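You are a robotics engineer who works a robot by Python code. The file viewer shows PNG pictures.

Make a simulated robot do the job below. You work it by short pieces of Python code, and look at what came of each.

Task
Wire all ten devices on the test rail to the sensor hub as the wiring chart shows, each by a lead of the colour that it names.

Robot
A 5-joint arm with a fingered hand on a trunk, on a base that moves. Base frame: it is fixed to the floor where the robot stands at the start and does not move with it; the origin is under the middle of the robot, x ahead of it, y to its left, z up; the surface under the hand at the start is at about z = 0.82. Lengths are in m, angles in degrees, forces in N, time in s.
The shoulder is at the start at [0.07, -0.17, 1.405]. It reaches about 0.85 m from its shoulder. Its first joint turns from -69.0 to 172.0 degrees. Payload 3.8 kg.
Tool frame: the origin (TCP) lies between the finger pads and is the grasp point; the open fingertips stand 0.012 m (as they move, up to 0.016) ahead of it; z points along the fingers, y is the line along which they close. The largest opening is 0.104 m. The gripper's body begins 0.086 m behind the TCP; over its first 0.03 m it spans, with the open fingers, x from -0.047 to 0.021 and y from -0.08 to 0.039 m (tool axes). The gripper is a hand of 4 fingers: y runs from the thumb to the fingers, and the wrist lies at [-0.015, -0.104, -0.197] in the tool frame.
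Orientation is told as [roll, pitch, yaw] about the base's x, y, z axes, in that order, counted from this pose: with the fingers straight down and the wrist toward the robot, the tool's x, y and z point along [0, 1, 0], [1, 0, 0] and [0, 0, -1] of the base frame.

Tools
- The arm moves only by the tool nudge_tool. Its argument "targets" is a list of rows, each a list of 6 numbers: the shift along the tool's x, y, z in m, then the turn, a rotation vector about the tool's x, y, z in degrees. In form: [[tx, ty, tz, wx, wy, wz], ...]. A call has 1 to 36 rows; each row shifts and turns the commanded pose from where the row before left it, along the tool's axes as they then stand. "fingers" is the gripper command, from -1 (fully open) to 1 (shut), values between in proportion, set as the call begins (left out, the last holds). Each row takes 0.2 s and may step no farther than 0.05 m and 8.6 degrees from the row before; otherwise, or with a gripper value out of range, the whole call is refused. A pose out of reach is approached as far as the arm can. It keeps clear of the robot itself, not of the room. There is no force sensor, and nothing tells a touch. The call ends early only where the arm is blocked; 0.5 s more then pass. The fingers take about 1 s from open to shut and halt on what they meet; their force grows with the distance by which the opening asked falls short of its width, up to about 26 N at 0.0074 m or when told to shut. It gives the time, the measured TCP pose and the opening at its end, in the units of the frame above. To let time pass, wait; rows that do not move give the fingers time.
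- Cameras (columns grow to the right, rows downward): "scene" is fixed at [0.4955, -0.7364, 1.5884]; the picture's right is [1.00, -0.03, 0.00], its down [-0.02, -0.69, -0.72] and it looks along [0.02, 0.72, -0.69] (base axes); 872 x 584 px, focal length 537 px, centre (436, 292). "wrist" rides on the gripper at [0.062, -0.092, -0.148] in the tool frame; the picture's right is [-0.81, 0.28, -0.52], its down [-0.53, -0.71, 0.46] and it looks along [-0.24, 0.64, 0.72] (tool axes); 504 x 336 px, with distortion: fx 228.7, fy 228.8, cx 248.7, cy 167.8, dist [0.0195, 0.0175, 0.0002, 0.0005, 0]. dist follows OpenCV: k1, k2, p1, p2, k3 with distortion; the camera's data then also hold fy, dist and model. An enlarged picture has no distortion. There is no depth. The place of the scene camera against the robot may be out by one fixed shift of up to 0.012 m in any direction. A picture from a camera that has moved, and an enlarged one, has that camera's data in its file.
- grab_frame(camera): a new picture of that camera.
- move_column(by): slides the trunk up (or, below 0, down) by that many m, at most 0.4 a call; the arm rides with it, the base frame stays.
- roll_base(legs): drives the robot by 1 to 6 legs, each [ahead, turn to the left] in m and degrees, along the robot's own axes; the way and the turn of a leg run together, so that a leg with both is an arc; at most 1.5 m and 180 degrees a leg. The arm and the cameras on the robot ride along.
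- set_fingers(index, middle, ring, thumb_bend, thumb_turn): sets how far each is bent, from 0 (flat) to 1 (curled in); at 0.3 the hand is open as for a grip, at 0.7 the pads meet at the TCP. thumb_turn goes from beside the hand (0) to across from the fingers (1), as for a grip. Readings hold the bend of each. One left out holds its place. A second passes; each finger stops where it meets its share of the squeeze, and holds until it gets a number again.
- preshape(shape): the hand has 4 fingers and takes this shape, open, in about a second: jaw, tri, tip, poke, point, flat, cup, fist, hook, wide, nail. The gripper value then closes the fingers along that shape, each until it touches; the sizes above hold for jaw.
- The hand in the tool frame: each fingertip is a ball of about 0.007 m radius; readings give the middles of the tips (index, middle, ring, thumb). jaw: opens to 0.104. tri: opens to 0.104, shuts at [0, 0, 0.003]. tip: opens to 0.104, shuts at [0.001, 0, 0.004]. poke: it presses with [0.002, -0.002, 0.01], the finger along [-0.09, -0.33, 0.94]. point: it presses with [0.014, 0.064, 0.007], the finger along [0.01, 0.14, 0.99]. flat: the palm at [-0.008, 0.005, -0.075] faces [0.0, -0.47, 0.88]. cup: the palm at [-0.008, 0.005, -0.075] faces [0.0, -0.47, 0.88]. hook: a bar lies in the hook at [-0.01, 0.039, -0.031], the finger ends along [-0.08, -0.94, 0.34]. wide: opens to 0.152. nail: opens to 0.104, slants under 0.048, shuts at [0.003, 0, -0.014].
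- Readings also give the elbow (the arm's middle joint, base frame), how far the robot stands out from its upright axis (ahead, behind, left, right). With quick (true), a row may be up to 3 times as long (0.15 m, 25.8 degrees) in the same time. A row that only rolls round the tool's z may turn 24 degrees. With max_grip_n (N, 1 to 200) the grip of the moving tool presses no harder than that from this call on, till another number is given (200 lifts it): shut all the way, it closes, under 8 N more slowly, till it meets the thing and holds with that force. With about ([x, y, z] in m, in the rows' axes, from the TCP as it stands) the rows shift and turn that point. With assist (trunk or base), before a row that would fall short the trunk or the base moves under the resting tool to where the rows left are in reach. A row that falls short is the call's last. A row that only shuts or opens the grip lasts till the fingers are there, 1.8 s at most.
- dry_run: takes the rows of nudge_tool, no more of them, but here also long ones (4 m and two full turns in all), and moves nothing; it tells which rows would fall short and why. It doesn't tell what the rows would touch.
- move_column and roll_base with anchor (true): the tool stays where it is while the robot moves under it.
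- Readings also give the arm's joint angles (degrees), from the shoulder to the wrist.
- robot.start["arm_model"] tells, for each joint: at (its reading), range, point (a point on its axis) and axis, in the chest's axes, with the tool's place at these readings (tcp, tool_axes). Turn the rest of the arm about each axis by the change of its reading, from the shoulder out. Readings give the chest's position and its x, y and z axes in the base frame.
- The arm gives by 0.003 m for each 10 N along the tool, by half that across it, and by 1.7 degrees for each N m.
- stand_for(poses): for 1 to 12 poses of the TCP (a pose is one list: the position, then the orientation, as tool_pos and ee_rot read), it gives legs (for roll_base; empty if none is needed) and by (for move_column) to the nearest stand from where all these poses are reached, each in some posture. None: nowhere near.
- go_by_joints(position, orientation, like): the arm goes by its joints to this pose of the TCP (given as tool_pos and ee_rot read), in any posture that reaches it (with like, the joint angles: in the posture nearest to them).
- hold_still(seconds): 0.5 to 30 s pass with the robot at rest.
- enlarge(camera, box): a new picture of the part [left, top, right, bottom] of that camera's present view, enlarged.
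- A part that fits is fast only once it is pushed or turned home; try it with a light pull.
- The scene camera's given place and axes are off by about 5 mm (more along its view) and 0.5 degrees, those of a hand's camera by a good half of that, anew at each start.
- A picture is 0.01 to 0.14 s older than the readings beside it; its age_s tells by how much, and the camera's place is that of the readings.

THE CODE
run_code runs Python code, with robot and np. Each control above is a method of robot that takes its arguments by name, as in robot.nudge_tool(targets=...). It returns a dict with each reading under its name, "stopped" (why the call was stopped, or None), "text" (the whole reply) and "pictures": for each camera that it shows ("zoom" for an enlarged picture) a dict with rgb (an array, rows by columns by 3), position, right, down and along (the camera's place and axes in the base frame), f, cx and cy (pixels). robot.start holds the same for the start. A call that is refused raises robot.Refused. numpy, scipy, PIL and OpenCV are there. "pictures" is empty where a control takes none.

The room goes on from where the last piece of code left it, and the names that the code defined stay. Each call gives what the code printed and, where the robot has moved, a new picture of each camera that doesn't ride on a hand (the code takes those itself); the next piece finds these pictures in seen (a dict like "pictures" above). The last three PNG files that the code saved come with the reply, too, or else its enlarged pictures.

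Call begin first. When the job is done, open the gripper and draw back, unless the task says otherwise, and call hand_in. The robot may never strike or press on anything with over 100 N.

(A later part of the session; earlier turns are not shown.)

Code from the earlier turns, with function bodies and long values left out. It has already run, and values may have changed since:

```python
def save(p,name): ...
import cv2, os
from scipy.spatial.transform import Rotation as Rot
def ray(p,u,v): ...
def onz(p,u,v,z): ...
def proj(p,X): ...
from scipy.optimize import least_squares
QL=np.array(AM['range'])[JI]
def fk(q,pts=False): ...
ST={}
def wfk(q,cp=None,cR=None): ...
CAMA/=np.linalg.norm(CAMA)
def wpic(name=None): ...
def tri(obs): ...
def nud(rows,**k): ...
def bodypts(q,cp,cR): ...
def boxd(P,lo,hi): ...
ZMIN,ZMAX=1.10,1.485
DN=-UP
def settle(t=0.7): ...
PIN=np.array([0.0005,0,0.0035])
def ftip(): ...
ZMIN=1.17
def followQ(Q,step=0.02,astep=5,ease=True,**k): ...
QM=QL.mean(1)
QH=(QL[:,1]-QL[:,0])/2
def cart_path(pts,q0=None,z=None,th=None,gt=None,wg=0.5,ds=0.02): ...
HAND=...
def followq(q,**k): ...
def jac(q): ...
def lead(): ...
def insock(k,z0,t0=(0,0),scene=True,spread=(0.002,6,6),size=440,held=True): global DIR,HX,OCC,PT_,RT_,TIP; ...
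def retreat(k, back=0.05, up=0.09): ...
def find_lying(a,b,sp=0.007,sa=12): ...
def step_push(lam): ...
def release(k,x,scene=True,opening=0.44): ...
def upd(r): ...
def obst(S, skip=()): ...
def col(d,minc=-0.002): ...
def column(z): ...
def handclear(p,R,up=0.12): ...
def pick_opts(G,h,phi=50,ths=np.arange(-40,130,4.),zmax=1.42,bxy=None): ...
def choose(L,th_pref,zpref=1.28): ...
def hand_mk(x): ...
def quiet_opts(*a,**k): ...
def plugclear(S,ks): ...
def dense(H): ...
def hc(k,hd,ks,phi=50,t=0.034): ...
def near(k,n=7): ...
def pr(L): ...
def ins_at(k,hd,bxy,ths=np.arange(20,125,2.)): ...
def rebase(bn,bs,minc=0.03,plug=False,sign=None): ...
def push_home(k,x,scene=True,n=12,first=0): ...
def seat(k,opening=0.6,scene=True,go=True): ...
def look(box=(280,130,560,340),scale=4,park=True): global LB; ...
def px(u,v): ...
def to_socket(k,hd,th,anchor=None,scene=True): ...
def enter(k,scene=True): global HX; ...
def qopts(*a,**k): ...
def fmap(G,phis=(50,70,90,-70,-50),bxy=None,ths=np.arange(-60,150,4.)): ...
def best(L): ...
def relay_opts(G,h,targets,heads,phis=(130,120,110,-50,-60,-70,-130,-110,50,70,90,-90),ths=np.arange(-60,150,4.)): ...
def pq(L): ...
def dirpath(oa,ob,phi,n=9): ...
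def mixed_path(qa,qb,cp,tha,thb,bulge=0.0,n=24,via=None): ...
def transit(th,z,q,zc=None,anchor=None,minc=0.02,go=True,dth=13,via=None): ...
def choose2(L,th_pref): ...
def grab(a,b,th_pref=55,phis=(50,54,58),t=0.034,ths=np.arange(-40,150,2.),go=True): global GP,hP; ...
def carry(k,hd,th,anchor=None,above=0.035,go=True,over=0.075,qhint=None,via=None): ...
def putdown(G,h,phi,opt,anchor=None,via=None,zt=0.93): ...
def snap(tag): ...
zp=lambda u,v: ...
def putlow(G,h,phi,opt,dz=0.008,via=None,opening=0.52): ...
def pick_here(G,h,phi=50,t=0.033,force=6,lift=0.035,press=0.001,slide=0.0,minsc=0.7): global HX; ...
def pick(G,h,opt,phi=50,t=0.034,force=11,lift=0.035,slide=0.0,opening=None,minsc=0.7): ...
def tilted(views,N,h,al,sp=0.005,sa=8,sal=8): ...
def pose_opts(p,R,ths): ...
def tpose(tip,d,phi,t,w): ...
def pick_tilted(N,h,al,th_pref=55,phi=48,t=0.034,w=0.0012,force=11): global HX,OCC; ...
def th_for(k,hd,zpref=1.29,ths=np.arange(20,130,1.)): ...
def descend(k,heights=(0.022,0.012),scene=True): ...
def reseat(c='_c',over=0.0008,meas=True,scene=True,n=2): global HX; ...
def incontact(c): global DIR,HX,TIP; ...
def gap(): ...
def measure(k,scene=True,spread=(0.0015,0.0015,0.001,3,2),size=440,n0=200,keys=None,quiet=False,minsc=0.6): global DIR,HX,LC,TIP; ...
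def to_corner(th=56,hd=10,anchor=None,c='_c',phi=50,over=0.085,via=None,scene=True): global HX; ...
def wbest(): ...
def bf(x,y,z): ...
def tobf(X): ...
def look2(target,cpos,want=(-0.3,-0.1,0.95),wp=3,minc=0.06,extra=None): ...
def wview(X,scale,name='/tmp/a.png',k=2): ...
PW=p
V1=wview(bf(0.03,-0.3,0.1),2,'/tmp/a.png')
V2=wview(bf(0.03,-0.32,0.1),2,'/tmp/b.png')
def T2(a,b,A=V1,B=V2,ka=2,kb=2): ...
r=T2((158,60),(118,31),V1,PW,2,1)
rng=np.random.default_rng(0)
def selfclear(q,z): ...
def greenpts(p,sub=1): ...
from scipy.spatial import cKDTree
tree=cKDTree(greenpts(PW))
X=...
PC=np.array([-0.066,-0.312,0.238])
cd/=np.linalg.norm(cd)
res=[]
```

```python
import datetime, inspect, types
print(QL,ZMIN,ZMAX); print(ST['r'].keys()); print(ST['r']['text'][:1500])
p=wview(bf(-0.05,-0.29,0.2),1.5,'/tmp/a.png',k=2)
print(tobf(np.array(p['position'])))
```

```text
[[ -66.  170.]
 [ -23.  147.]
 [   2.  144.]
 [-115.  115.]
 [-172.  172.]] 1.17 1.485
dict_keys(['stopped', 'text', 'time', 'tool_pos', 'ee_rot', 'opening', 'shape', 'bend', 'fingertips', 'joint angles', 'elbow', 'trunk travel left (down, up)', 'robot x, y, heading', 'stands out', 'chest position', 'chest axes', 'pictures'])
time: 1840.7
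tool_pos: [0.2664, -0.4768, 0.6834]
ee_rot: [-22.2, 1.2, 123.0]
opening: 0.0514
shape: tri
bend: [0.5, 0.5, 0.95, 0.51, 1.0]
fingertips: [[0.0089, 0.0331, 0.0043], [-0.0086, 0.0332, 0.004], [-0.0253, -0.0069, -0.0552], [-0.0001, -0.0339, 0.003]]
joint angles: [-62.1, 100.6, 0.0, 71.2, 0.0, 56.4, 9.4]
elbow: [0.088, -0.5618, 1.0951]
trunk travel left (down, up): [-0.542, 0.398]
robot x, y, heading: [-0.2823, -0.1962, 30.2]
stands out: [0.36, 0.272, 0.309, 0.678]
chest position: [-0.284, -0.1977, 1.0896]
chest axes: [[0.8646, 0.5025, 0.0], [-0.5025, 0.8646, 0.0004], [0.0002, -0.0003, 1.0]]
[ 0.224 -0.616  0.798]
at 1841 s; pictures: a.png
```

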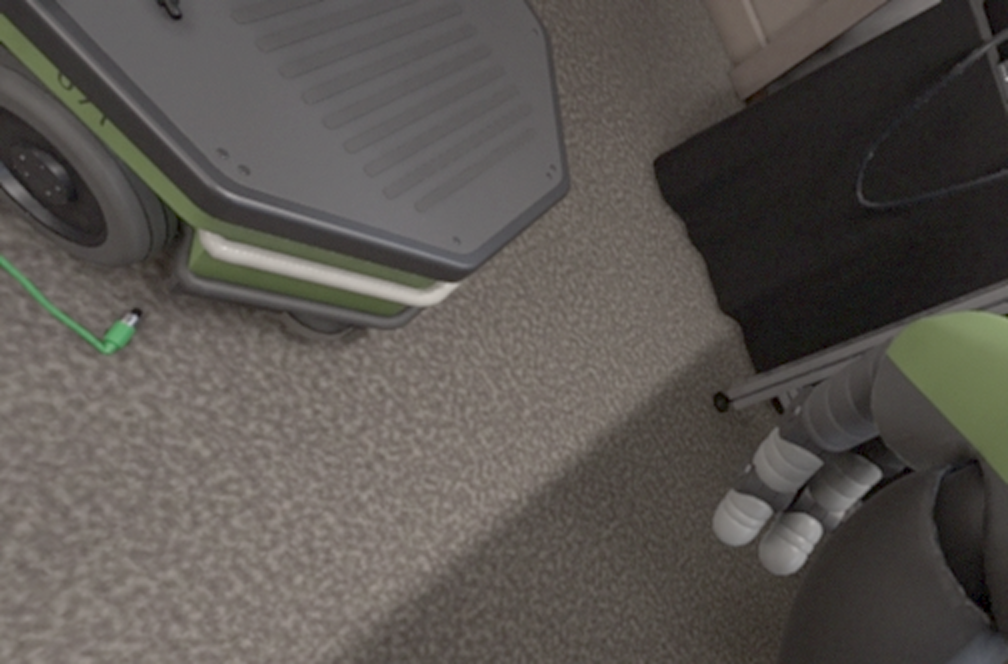

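```python
Pg=np.array([-0.072,-0.298,0.222]); cd=np.array([-0.033,-0.064,-0.035]); cd/=np.linalg.norm(cd)
def g2opts(Pg,cd,N=80,seed=0):
    rng=np.random.default_rng(seed); out=[]
    for i in range(N):
        x0=np.r_[rng.uniform([-50,0,10,-100,-160],[30,60,120,100,160]),rng.uniform(0.7,1.1)]
        def f(x):
            p,R=wfk(x[:5],np.array([0,0,x[5]]),np.eye(3)); sc=selfclear(x[:5],x[5])
            return np.r_[(p-Pg)*100,(R[:,1]@cd)*5,(R[:,2]@cd)*1.0,np.minimum(sc[:len(HAND)]-0.04,0)*30,np.minimum(sc[len(HAND):]-0.02,0)*30,np.maximum(np.abs(x[:5]-QM)-(QH-14),0)*0.05]
        s=least_squares(f,x0,x_scale=[10]*5+[0.1],max_nfev=60)
        p,R=wfk(s.x[:5],np.array([0,0,s.x[5]]),np.eye(3))
        if np.linalg.norm(p-Pg)<0.002 and not any(np.abs(o[1][:5]-s.x[:5]).max()<8 for o in out): out.append((s.cost,s.x,R))
    out.sort(key=lambda o:o[0]); return out
O=g2opts(Pg,cd)
for c,x,R in O[:10]:
    sc=selfclear(x[:5],x[5]); print('%.3f'%c,np.round(x[:5]),'z %.3f'%x[5],'cable in tool',np.round(R.T@cd,2),'toolz',np.round(R[:,2],2),'tooly',np.round(R[:,1],2),'clr %.3f %.3f'%(sc[:len(HAND)].min(),sc[len(HAND):].min()))
print(HAND)
```

```text
0.576 [ 90. 136.  81. 104. -31.] z -0.103 cable in tool [-0.01 -0.03 -1.  ] toolz [0.38 0.8  0.45] tooly [ 0.68  0.09 -0.73] clr 0.032 0.019
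3.285 [-67.  40.  83. 143.  65.] z 0.444 cable in tool [ 0.34 -0.14 -0.93] toolz [0.05 0.89 0.45] tooly [ 0.3  -0.44  0.85] clr 0.024 0.028
[[ 0.001   0.018   0.004   0.0075]
 [ 0.001  -0.018   0.004   0.0085]
 [ 0.001   0.025  -0.016   0.01  ]
 [ 0.002   0.031  -0.038   0.011 ]
 [ 0.004   0.029  -0.062   0.012 ]
 [ 0.001  -0.03   -0.015   0.011 ]
 [ 0.002  -0.038  -0.03    0.011 ]
 [ 0.003  -0.042  -0.048   0.013 ]
 [ 0.007  -0.038  -0.068   0.016 ]
 [ 0.008  -0.036  -0.09    0.018 ]
 [-0.01    0.016  -0.031   0.011 ]
 [-0.01    0.     -0.033   0.009 ]
 [-0.028   0.016  -0.036   0.011 ]
 [-0.026  -0.002  -0.038   0.009 ]
 [-0.026   0.022  -0.085   0.019 ]
 [ 0.002   0.022  -0.085   0.02  ]
 [-0.012  -0.015  -0.115   0.034 ]
 [-0.013  -0.06   -0.145   0.038 ]
 [ 0.066  -0.094  -0.158   0.022 ]
 [-0.015  -0.104  -0.197   0.048 ]]
at 1841 s; pictures: none, as the robot has not moved
```

```python
for q,z in (([-13,11,22,-31,7],1.044),([-5,12,25,-92,153],0.947)):
    q=np.array(q,float); p,R=wfk(q,np.array([0,0,z]),np.eye(3)); sc=selfclear(q,z)
    print(np.round(p,3),'cable',np.round(R.T@cd,2),'z',np.round(R[:,2],2),'y',np.round(R[:,1],2),np.round(sc,3))
print(QM,QH)
def g2opts(Pg,cd,N=40,seed=0):
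    rng=np.random.default_rng(seed); out=[]
    for i in range(N):
        x0=np.r_[rng.uniform([-30,0,10,-100,-160],[10,30,60,100,160]),rng.uniform(0.85,1.1)]
        def f(x):
            p,R=wfk(x[:5],np.array([0,0,x[5]]),np.eye(3)); sc=selfclear(x[:5],x[5])
            return np.r_[(p-Pg)*300,(R[:,1]@cd)*5,(R[:,2]@cd)*1.0,np.minimum(sc[:len(HAND)]-0.025,0)*30,np.minimum(sc[len(HAND)+2:]-0.02,0)*30,np.maximum(np.abs(x[:5]-QM)-(QH-14),0)*0.05]
        s=least_squares(f,x0,x_scale=[10]*5+[0.1],max_nfev=60)
        p,R=wfk(s.x[:5],np.array([0,0,s.x[5]]),np.eye(3))
        if np.linalg.norm(p-Pg)<0.003 and not any(np.abs(o[1][:5]-s.x[:5]).max()<8 for o in out): out.append((s.cost,s.x,R))
    out.sort(key=lambda o:o[0]); return out
O=g2opts(Pg,cd)
for c,x,R in O[:14]:
    sc=selfclear(x[:5],x[5]); print('%.3f'%c,np.round(x[:5]),'z %.3f'%x[5],'cable in tool',np.round(R.T@cd,2),'toolz',np.round(R[:,2],2),'tooly',np.round(R[:,1],2),'clr %.3f %.3f'%(sc[:len(HAND)].min(),sc[len(HAND)+2:].min()))
```

```text
[-0.073 -0.308  0.241] cable [-0.7   0.33  0.63] z [-0.85 -0.06 -0.52] y [ 0.52 -0.23 -0.82] [0.049 0.04  0.047 0.045 0.04  0.039 0.044 0.05  0.049 0.055 0.054 0.053 0.071 0.069 0.063 0.034 0.051 0.088 0.075 0.123 0.04  0.036 0.034 0.037 0.043 0.058
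 0.071 0.084 0.098 0.111]
[-0.057 -0.319  0.241] cable [0.81 0.29 0.51] z [-0.6  0.1 -0.8] y [-0.79 -0.27  0.56] [0.062 0.051 0.065 0.075 0.086 0.047 0.047 0.047 0.055 0.063 0.056 0.052 0.046 0.04  0.074 0.086 0.063 0.053 0.105 0.054 0.04  0.047 0.055 0.066 0.077 0.092
 0.115 0.137 0.103 0.042]
[52. 62. 73.  0.  0.] [118.  85.  71. 115. 172.]
0.025 [-54.  19.  49.  53.  58.] z 0.868 cable in tool [-1.   -0.   -0.07] toolz [ 0.25  0.43 -0.87] tooly [ 0.89 -0.46  0.02] clr 0.024 0.014
0.086 [-40.  16.  16.  83.  59.] z 0.858 cable in tool [-0.98 -0.01 -0.19] toolz [ 0.43  0.44 -0.79] tooly [ 0.84 -0.52  0.17] clr 0.022 0.008
0.735 [-61.  22.  48. 112. 162.] z 0.599 cable in tool [ 0.35  0.05 -0.93] toolz [0.59 0.53 0.61] tooly [ 0.77 -0.12 -0.63] clr 0.030 0.023
0.772 [ -1.  10.  14. -87. 164.] z 0.929 cable in tool [0.8  0.15 0.58] toolz [-0.61  0.03 -0.79] tooly [-0.79 -0.12  0.61] clr 0.010 0.009
0.803 [ -62.   18.   48.  101. -169.] z 0.641 cable in tool [ 0.68  0.01 -0.73] toolz [0.82 0.2  0.54] tooly [ 0.51  0.19 -0.84] clr 0.010 0.013
0.900 [   7.   14.    2. -110.  140.] z 0.820 cable in tool [0.96 0.1  0.26] toolz [-0.86  0.33 -0.38] tooly [-0.49 -0.32  0.81] clr 0.014 -0.001
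1.243 [  -3.    8.   16.  -78. -170.] z 0.955 cable in tool [0.65 0.01 0.76] toolz [-0.48 -0.24 -0.84] tooly [-0.87  0.2   0.44] clr -0.006 0.028
3.075 [-67.  42. 101. 145.  80.] z 0.399 cable in tool [ 0.71 -0.08 -0.7 ] toolz [-0.35  0.72  0.6 ] tooly [ 0.33 -0.51  0.8 ] clr 0.023 0.016
at 1841 s; pictures: none, as the robot has not moved
```

```python
qg=O[0][1][:5].copy(); zg=O[0][1][5]
for t in np.linspace(0,1,7):
    q=ST['q']+(qg-ST['q'])*t; p,R,P,A=fk(q,True); print(np.round(q),np.round(p+[0,0,ST['cp'][2]],2),'elbow',np.round(P[2]+[0,0,ST['cp'][2]],2),'self %.3f'%selfclear(q,ST['cp'][2]).min())
qm=ST['q']+(qg-ST['q'])*0.45
followq(qm); settle(0.5)
p=wpic(); save(cv2.resize(np.clip(255*(p['rgb']/255.)**0.6,0,255).astype(np.uint8),None,fx=2,fy=2,interpolation=cv2.INTER_CUBIC),'/tmp/a.png')
```

```text
[-62. 101.  71.  56.   9.] [ 0.33 -0.52  0.68] elbow [ 0.14 -0.5   1.09] self 0.040
[-61.  87.  67.  56.  17.] [ 0.27 -0.55  0.65] elbow [ 0.07 -0.51  1.06] self 0.040
[-59.  73.  64.  55.  26.] [ 0.19 -0.55  0.61] elbow [ 0.   -0.49  1.01] self 0.040
[-58.  60.  60.  55.  34.] [ 0.11 -0.53  0.56] elbow [-0.06 -0.46  0.97] self 0.040
[-57.  46.  56.  54.  42.] [ 0.04 -0.48  0.52] elbow [-0.11 -0.41  0.94] self 0.040
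[-55.  32.  53.  53.  50.] [-0.03 -0.4   0.47] elbow [-0.15 -0.35  0.9 ] self 0.022
[-54.  19.  49.  53.  58.] [-0.07 -0.3   0.44] elbow [-0.17 -0.28  0.88] self 0.004
at 1844 s; pictures: scene, a.png
```

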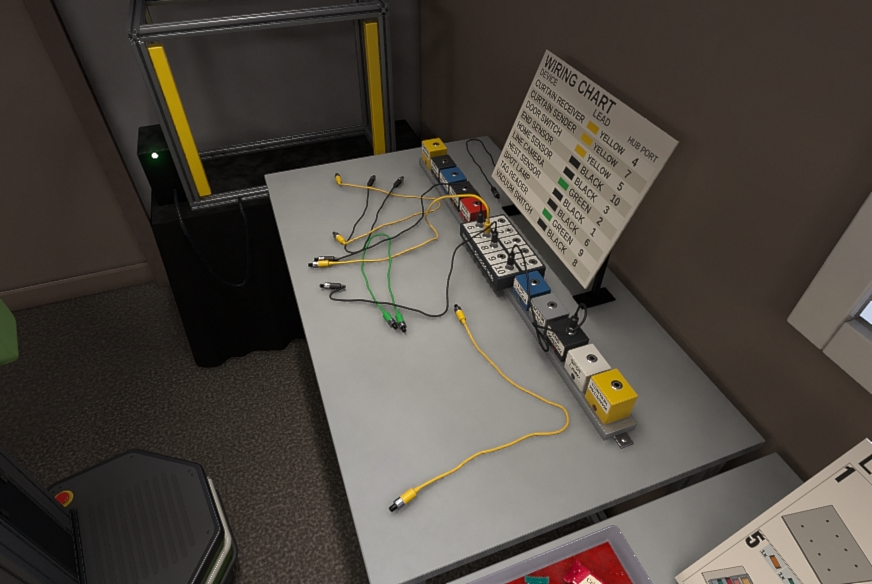

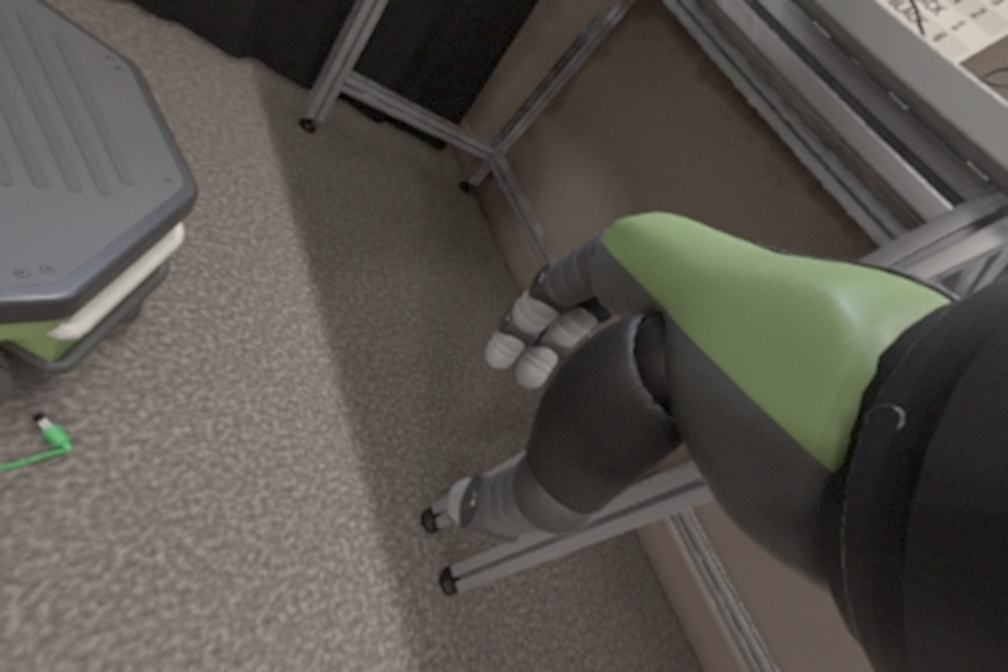

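```python
q=ST['q'].copy(); q[4]=-110; q[3]=10
p_,R_=wfk(q); print('cam dir',np.round(ST['cR'].T@R_@CAMA,2),tobf(p_),selfclear(q,ST['cp'][2]).min())
followq(q); settle(0.5)
p=wpic(); save(cv2.resize(np.clip(255*(p['rgb']/255.)**0.6,0,255).astype(np.uint8),None,fx=2,fy=2,interpolation=cv2.INTER_CUBIC),'/tmp/a.png')
```

```text
cam dir [ 0.35 -0.05 -0.94] [ 0.128 -0.704  0.573] 0.04009660512130947
at 1850 s; pictures: scene, a.png
```

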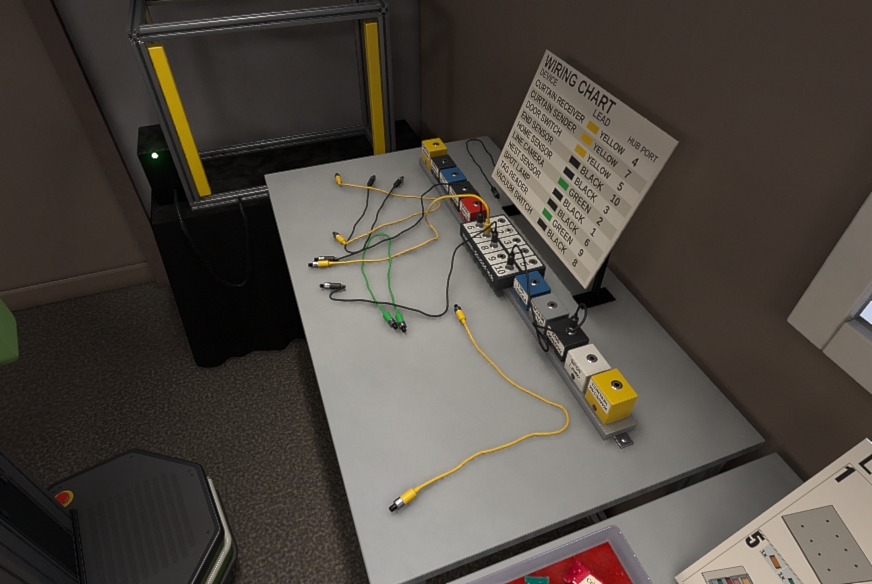

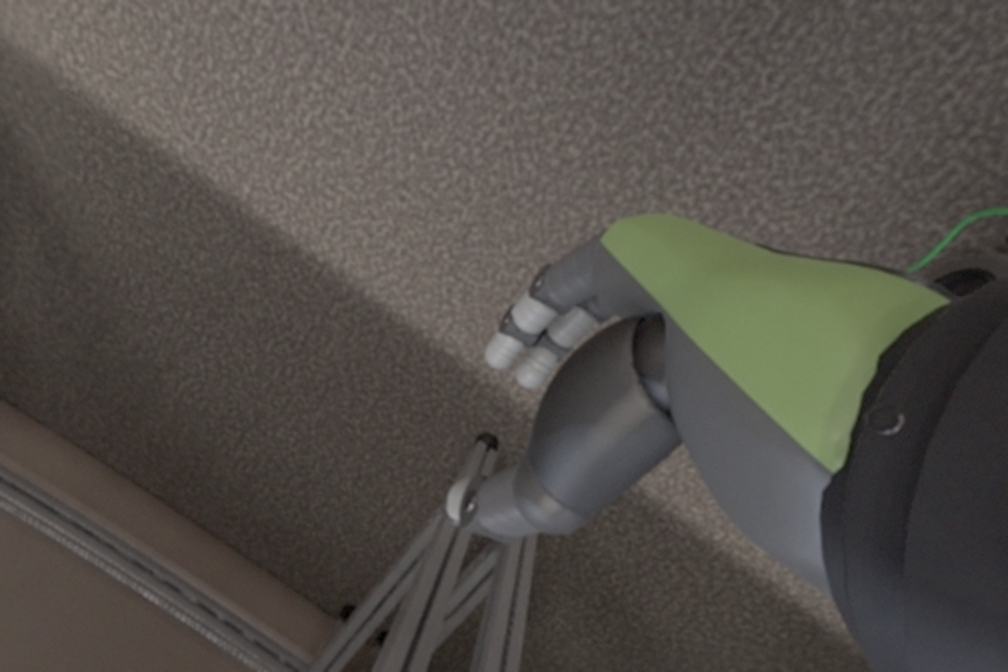

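```python
print([np.round(tobf(onz(p,u,v,0.0)),2) for u,v in ((0,0),(250,0),(500,0))])
followq(qm); 
followq(qg); 
upd(robot.move_column(by=float(zg+0.10-ST['cp'][2]))); settle(0.5)
print(np.round(ST['q']),tobf(ST['p']))
pA=wview(bf(*Pg),1.5,'/tmp/a.png',k=2)
```

```text
[array([ 0.14, -1.67,  0.  ]), array([-0.14, -0.93,  0.  ]), array([-0.32, -0.38,  0.  ])]
[-54.  19.  48.  54.  58.] [-0.077 -0.296  0.323]
at 1861 s; pictures: scene, a.png
```

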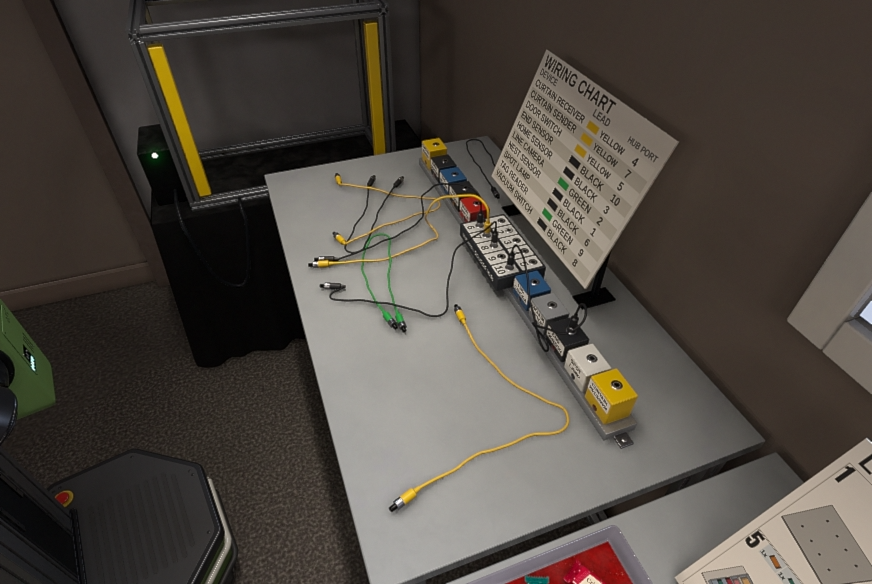

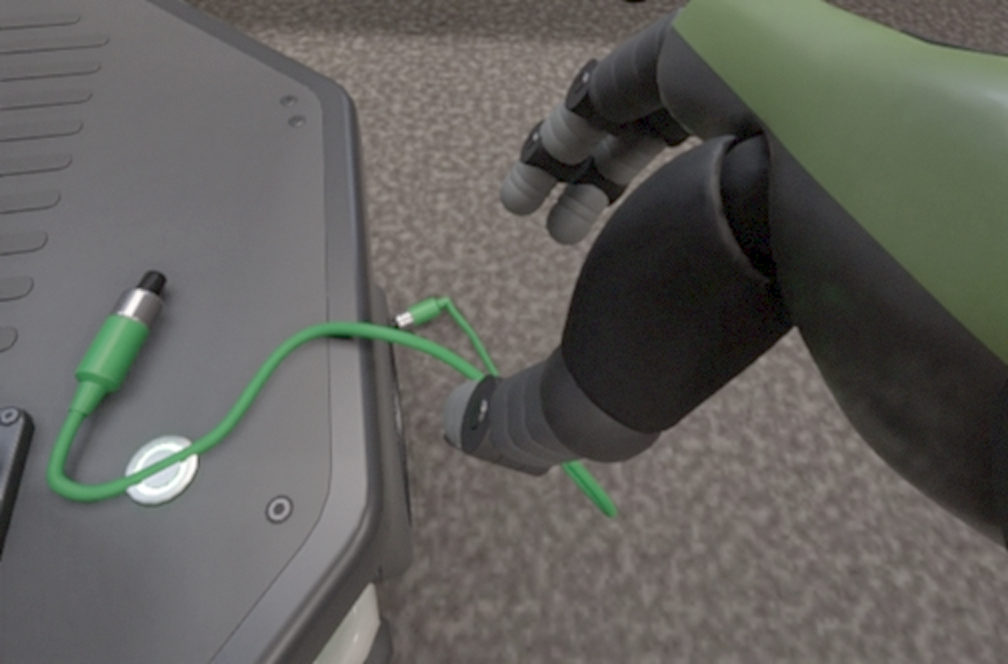

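```python
upd(robot.move_column(by=-0.045)); settle(0.4)
pB=wview(bf(*Pg),1.5,'/tmp/a.png',k=2)
def ikb(P,R0b,x0):
    def f(x):
        p,R=wfk(x[:5],np.array([0,0,x[5]]),np.eye(3)); return np.r_[(p-P)*300,Rot.from_matrix(R@R0b.T).as_rotvec()*3,(x[:5]-x0[:5])*0.005]
    return least_squares(f,x0,x_scale=[10]*5+[0.1]).x
def armto(P,R0b):
    z=ST['cp'][2]
    def f(q):
        p,R=wfk(q,np.array([0,0,z]),np.eye(3)); return np.r_[(p-P)*300,Rot.from_matrix(R@R0b.T).as_rotvec()*3,(q-ST['q'])*0.005]
    q=least_squares(f,ST['q']).x; print('armto',np.round(q),'self %.3f'%selfclear(q,z)[:len(HAND)].min()); return q
Rb=O[0][2]
q=armto(Pg+[0.04,-0.03,0.075],Rb); followQ([q]); settle(0.4)
pC=wview(bf(*Pg),1.5,'/tmp/b.png',k=2); print(tobf(ST['p']))
```

```text
Traceback (most recent call last):
  File "code222", line 1, in <module>
    upd(robot.move_column(by=-0.045)); settle(0.4)
                                       ~~~~~~^^^^^
  File "code21", line 1, in settle
    def settle(t=0.7): return upd(robot.hold_still(seconds=t))
                                  ~~~~~~~~~~~~~~~~^^^^^^^^^^^
Refused: 0.4 is not a number from 0.5 to 30
at 1862 s; pictures: scene
```

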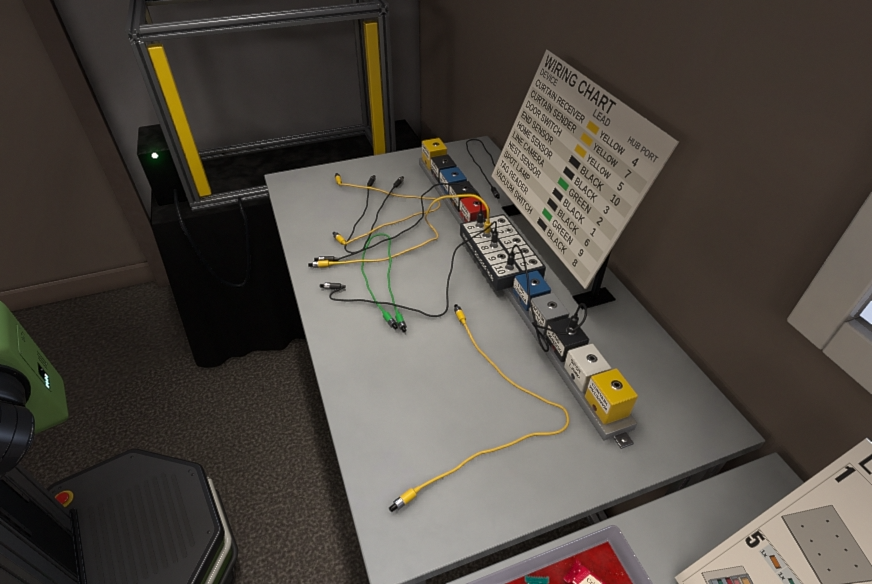

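```python
settle(0.5)
pB=wview(bf(*Pg),1.5,'/tmp/a.png',k=2)
def armto(P,R0b):
    z=ST['cp'][2]
    def f(q):
        p,R=wfk(q,np.array([0,0,z]),np.eye(3)); return np.r_[(p-P)*300,Rot.from_matrix(R@R0b.T).as_rotvec()*3,(q-ST['q'])*0.005]
    q=least_squares(f,ST['q']).x; print('armto',np.round(q),'self %.3f'%selfclear(q,z)[:len(HAND)].min()); return q
Rb=O[0][2]
q=armto(Pg+[0.05,-0.04,0.08],Rb); followQ([q]); settle(0.5)
pC=wview(bf(*Pg),1.5,'/tmp/b.png',k=2); print(tobf(ST['p']))
```

```text
armto [-58.  28.  61.  46.  66.] self 0.079
[-0.022 -0.336  0.303]
at 1864 s; pictures: scene, a.png, b.png
```

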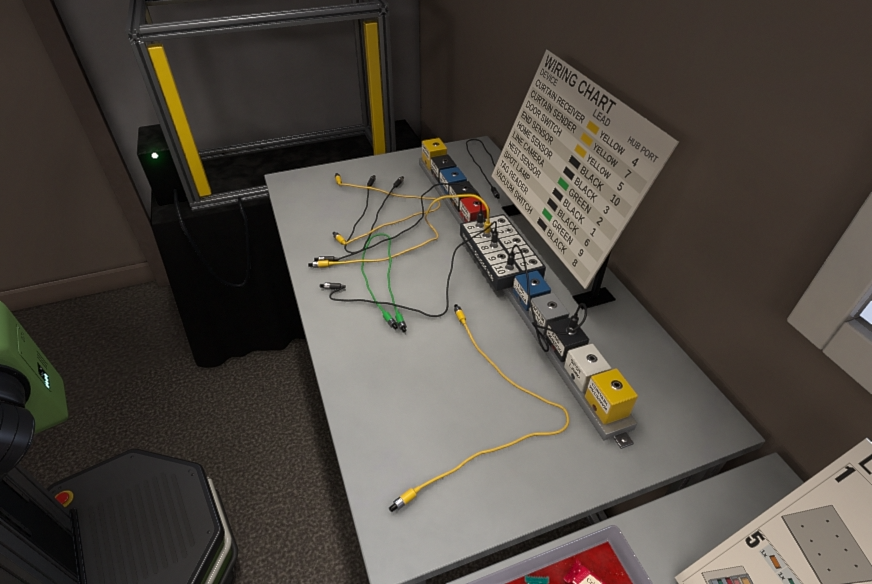

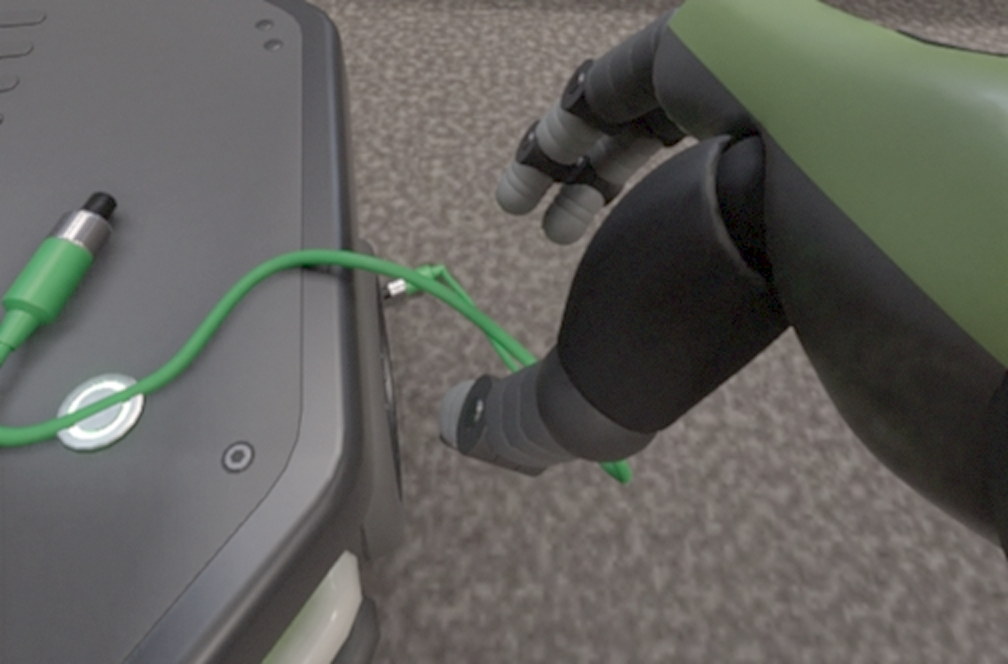

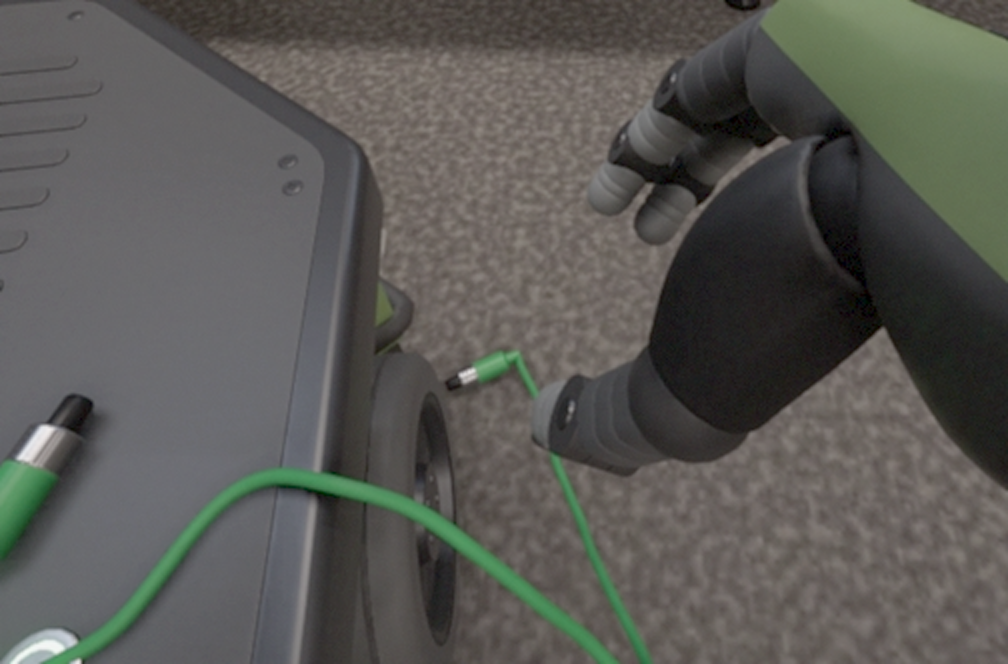

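```python
LA=np.array([(300,338),(330,329),(370,331),(410,341),(445,355),(476,376),(575,470),(610,512)])/2-0.25
LB=np.array([(310,258),(360,261),(405,273),(450,296),(490,328),(530,361)])/2-0.25
LC=np.array([(240,489),(280,477),(330,484),(380,497),(430,519),(470,548),(520,587),(570,626),(605,658)])/2-0.25
def dpoly(x,L):
    a,b=L[:-1],L[1:]; t=np.clip(((x-a)*(b-a)).sum(1)/((b-a)**2).sum(1),0,1); return np.linalg.norm(a+(b-a)*t[:,None]-x,axis=1).min()
CP=[]
for u,v in LB:
    o,d=ray(pB,u,v); ts=np.linspace(0.12,0.4,561); e=[(dpoly(np.array(proj(pC,o+d*t))[:2],LC),dpoly(np.array(proj(pA,o+d*t))[:2],LA)) for t in ts]; e=np.array(e); i=np.argmin((e**2).sum(1))
    X=o+d*ts[i]; CP.append(ST['cR'].T@(X-np.r_[ST['cp'][:2],0])); print(np.round(CP[-1],4),np.round(e[i],1),'A only %.3f C only %.3f'%(ts[np.argmin(e[:,1])],ts[np.argmin(e[:,0])]))
```

```text
[-0.0389 -0.2391  0.2545] [0.3 1.2] A only 0.235 C only 0.225
[-0.0444 -0.2544  0.2568] [0.1 0.6] A only 0.224 C only 0.219
[-0.0493 -0.2676  0.2541] [0.1 0. ] A only 0.218 C only 0.218
[-0.056  -0.2806  0.2478] [0.2 0.1] A only 0.219 C only 0.221
[-0.0645 -0.292   0.2392] [0.2 0.5] A only 0.218 C only 0.224
[-0.0737 -0.3035  0.2306] [0.2 2.4] A only 0.204 C only 0.229
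at 1864 s; pictures: none, as the robot has not moved
```

```python
CP=np.array(CP); Pc=CP[4]+(CP[5]-CP[4])*0.2; cd=CP[5]-CP[3]; cd/=np.linalg.norm(cd)
def f(x):
    p,R=wfk(x[:5],np.array([0,0,x[5]]),np.eye(3)); sc=selfclear(x[:5],x[5])
    return np.r_[(p+R[:,2]*0.0005-Pc)*300,(R[:,1]@cd)*8,(R[:,2]@cd)*2.0,np.minimum(sc[len(HAND)+2:]-0.02,0)*30,np.maximum(np.abs(x[:5]-QM)-(QH-10),0)*0.05]
x=least_squares(f,O[0][1],x_scale=[10]*5+[0.1]).x; qg2,zg2=x[:5],x[5]; p_,R_=wfk(qg2,np.array([0,0,zg2]),np.eye(3))
print(np.round(x,3),np.round(R_.T@cd,2),np.round(R_[:,2],2),np.round(selfclear(qg2,zg2),3))
print('trunk now',ST['cp'][2])
followQ([qg2]); print(np.round(ST['q']),tobf(ST['p']))
upd(robot.move_column(by=float(zg2+0.02-ST['cp'][2]))); settle(0.5)
print(tobf(ST['p']),'cable in tool',np.round(ST['R'].T@(bf(*Pc)-ST['p']),4))
pD=wview(bf(*Pc),2,'/tmp/a.png',k=2)
```

```text
[-57.468  19.721  58.049  41.621  66.757   0.884] [-1.   -0.   -0.01] [ 0.21  0.49 -0.85] [0.039 0.018 0.05  0.065 0.08  0.019 0.026 0.038 0.055 0.075 0.06  0.054 0.074 0.066 0.1   0.089 0.091 0.102 0.118 0.134 0.04  0.003 0.016 0.045 0.074 0.089
 0.104 0.118 0.133 0.122]
trunk now 0.92
[-57.  20.  57.  42.  67.] [-0.067 -0.298  0.273]
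[-0.067 -0.297  0.257] cable in tool [-0.0081  0.0011  0.0176]
at 1868 s; pictures: scene, a.png
```

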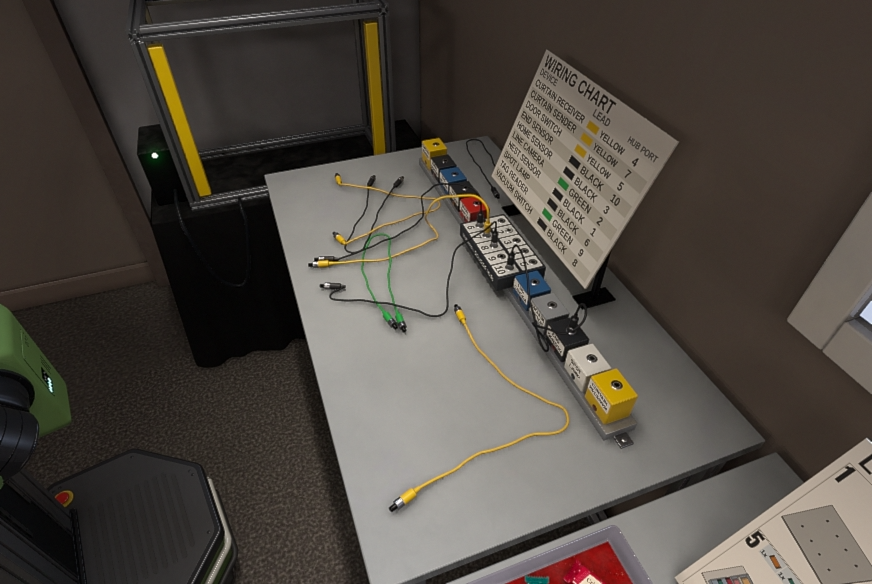

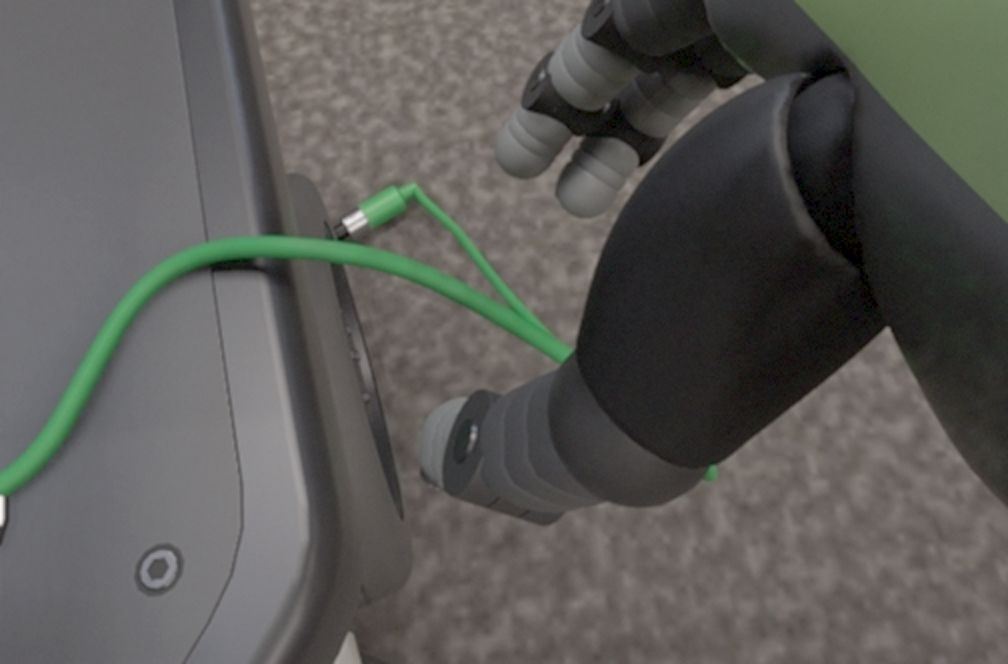

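```python
upd(robot.move_column(by=-0.0205)); settle(0.5)
print('cable in tool',np.round(ST['R'].T@(bf(*Pc)-ST['p']),4))
nud([[0]*6]*3,fingers=0.6,max_grip_n=16); settle(0.5)
pD=wview(bf(*Pc),3,'/tmp/a.png',k=1)
nud([[0]*6],fingers=1,max_grip_n=16); settle(0.7)
print(ST['r']['opening'],ST['r']['bend'],np.round(np.array(ST['r']['fingertips'])*1000,1))
pD=wview(bf(*Pc),3,'/tmp/b.png',k=2)
```

```text
cable in tool [ 0.0031 -0.0002  0.0013]
0.0002 [0.7, 0.7, 1.0, 0.7, 1.0] [[  7.8   2.    4.4]
 [ -6.5   3.4   5. ]
 [-25.1  -6.5 -62.1]
 [  2.2  -9.5   3.5]]
at 1873 s; pictures: scene, a.png, b.png
```

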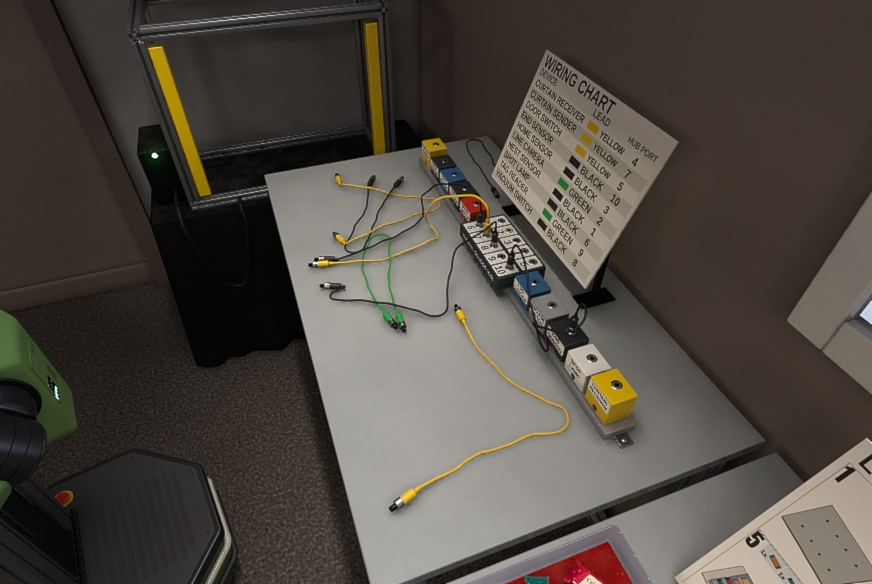

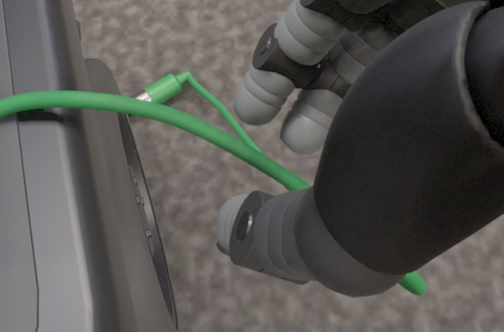

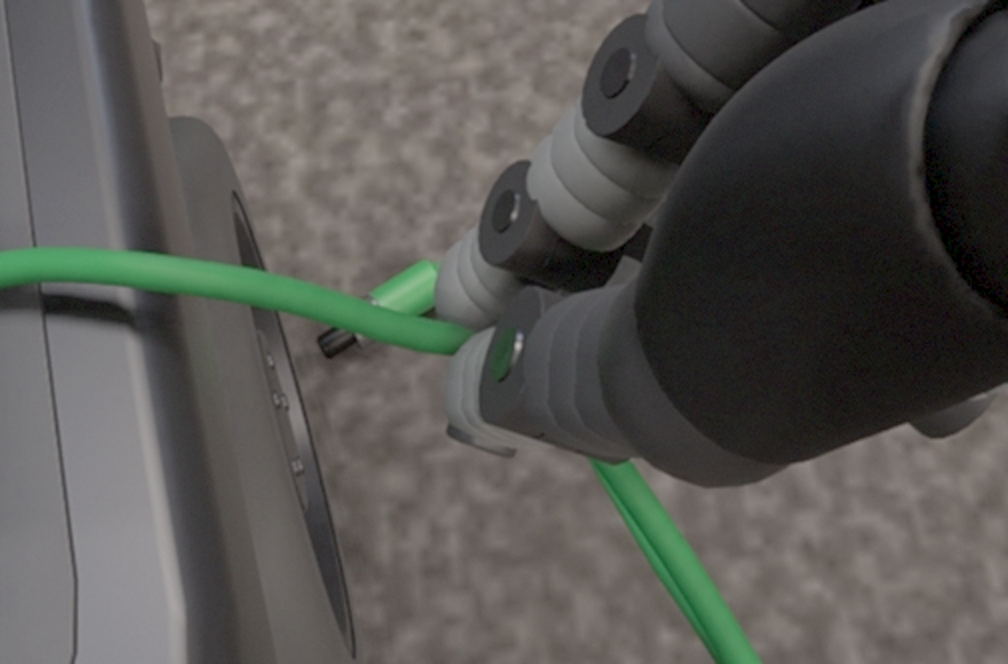

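```python
upd(robot.move_column(by=0.03)); settle(0.5)
print(np.round(np.array(ST['r']['fingertips'])*1000,1))
pD=wview(ST['p'],2,'/tmp/b.png',k=2)
```

```text
[[  7.8   2.    4.4]
 [ -6.5   3.4   5. ]
 [-24.8  -4.7 -65.4]
 [  2.2  -9.5   3.5]]
at 1876 s; pictures: scene, b.png
```

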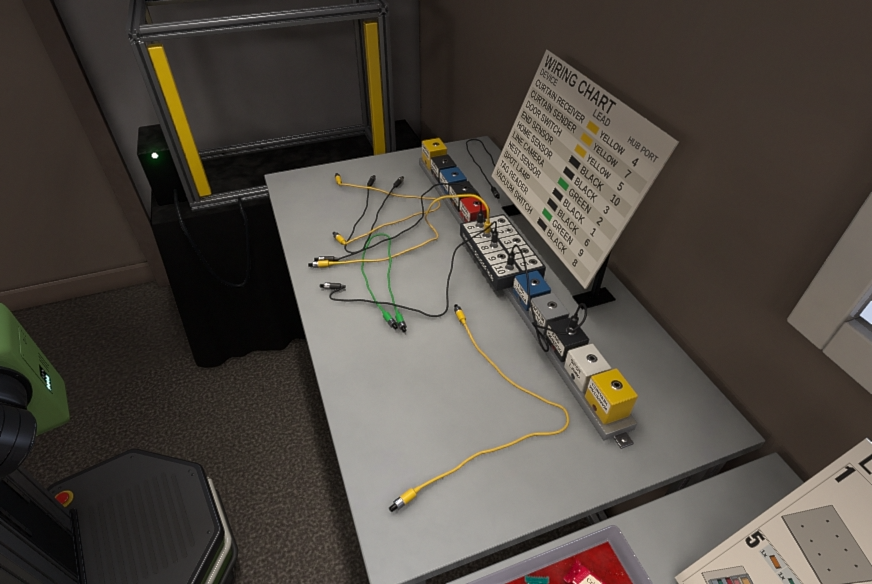

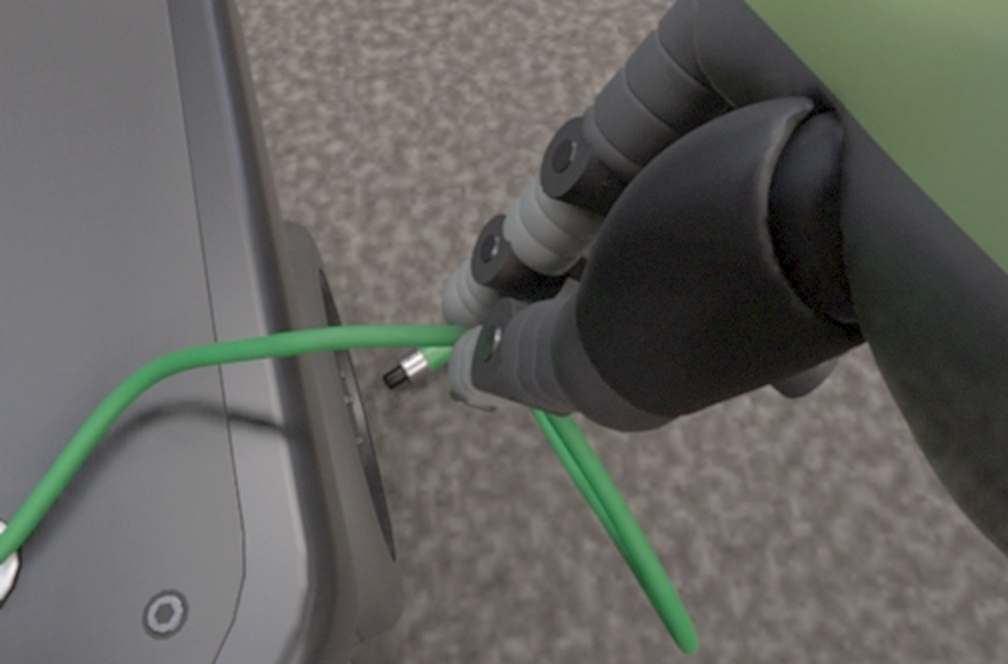

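```python
for i in range(3): upd(robot.move_column(by=0.05))
settle(0.5)
pD=wview(ST['p'],1.2,'/tmp/a.png',k=2)
print(np.round(np.array(ST['r']['fingertips'])*1000,1),tobf(ST['p']))
```

```text
[[  7.8   2.    4.4]
 [ -6.5   3.4   5. ]
 [-24.8  -4.7 -65.4]
 [  2.2  -9.5   3.5]] [-0.068 -0.297  0.417]
at 1880 s; pictures: scene, a.png
```

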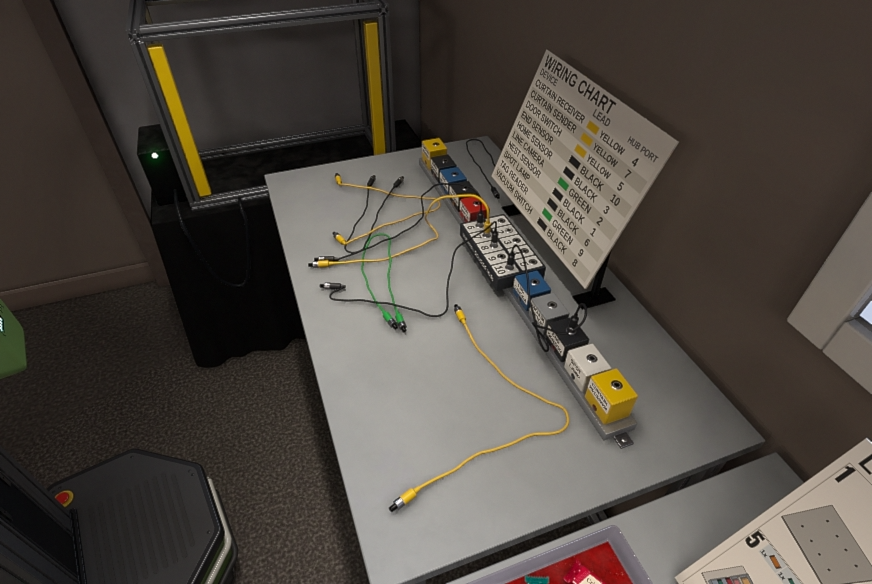

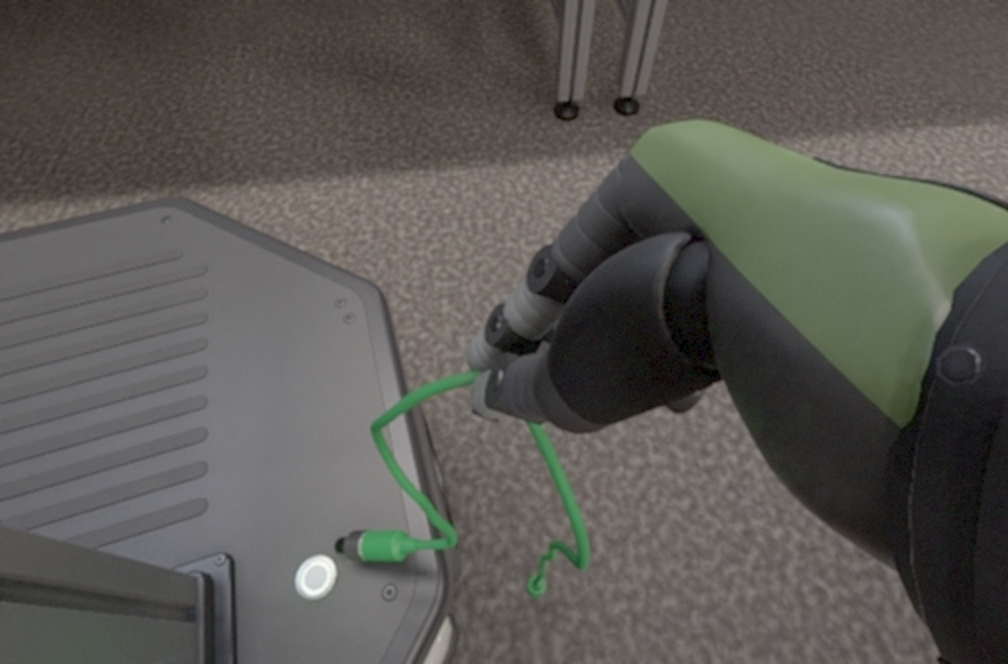

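```python
upd(robot.move_column(by=0.1)); upd(robot.move_column(by=0.15)); upd(robot.move_column(by=float(1.48-ST['cp'][2]))); settle(0.5)
pD=wview(ST['p'],1.2,'/tmp/a.png',k=2)
print(tobf(ST['p']),ST['R'].T@DN)
```

```text
[-0.066 -0.296  0.832] [-0.5162  0.1132  0.849 ]
at 1890 s; pictures: scene, a.png
```

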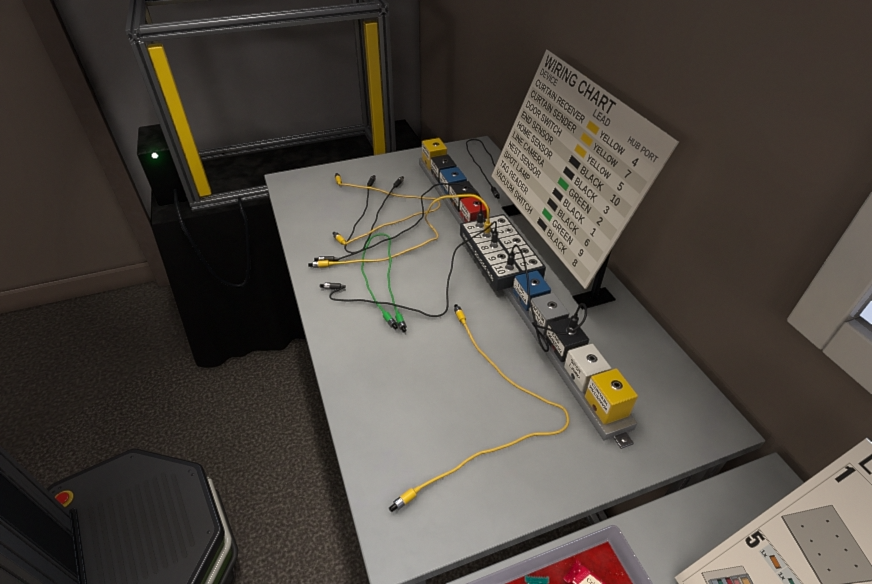

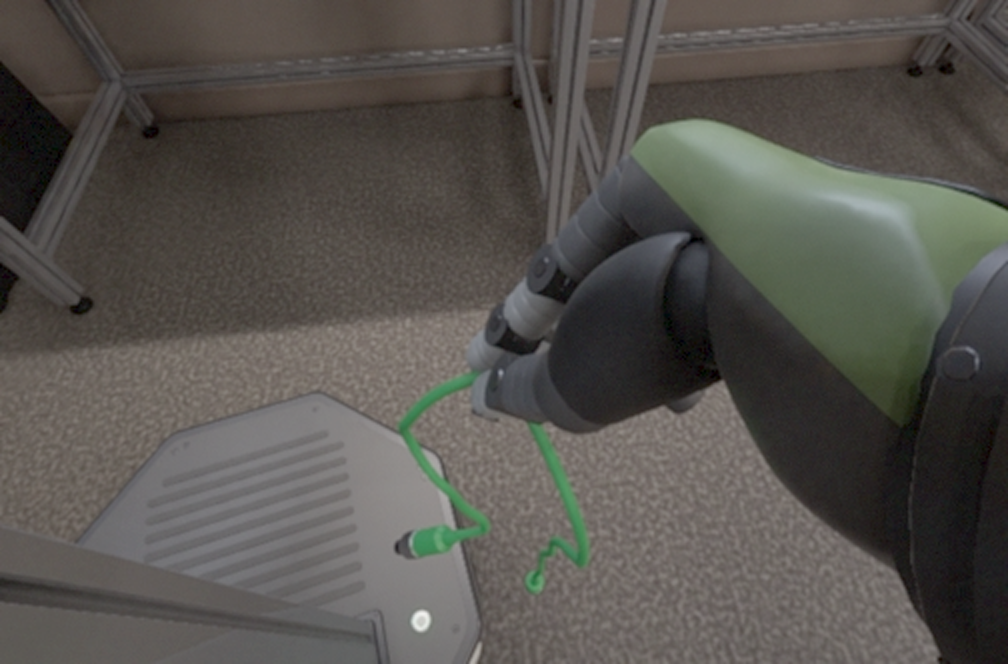

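```python
g0=ST['R'].T@DN
Q=cart_path([bf(0.1,-0.34,0.88),bf(0.25,-0.33,1.0),bf(0.36,-0.30,1.15),bf(0.40,-0.28,1.29)],gt=g0,wg=1.0)
print(min(selfclear(q,1.48)[:len(HAND)].min() for q in Q))
```

```text
wp [-0.166 -0.411  0.88 ] err 0.000 [-54.  33.  75.  32.  74.] g [-0.6  -0.03  0.8 ] clear 0.377 lim 10
  wp [-0.021 -0.371  1.   ] err 0.000 [-56.  64. 101.  18.  88.] g [-0.6  -0.05  0.8 ] clear 0.291 lim 10
  wp [ 0.08  -0.319  1.15 ] err 0.000 [-51. 111. 102.  37. 102.] g [-0.56  0.02  0.83] clear 0.292 lim 10
  wp [ 0.116 -0.292  1.29 ] err 0.000 [-39. 131.  97.  60. 107.] g [-0.54  0.06  0.84] clear 0.365 lim 16
0.12713093449938537
at 1890 s; pictures: none, as the robot has not moved
```

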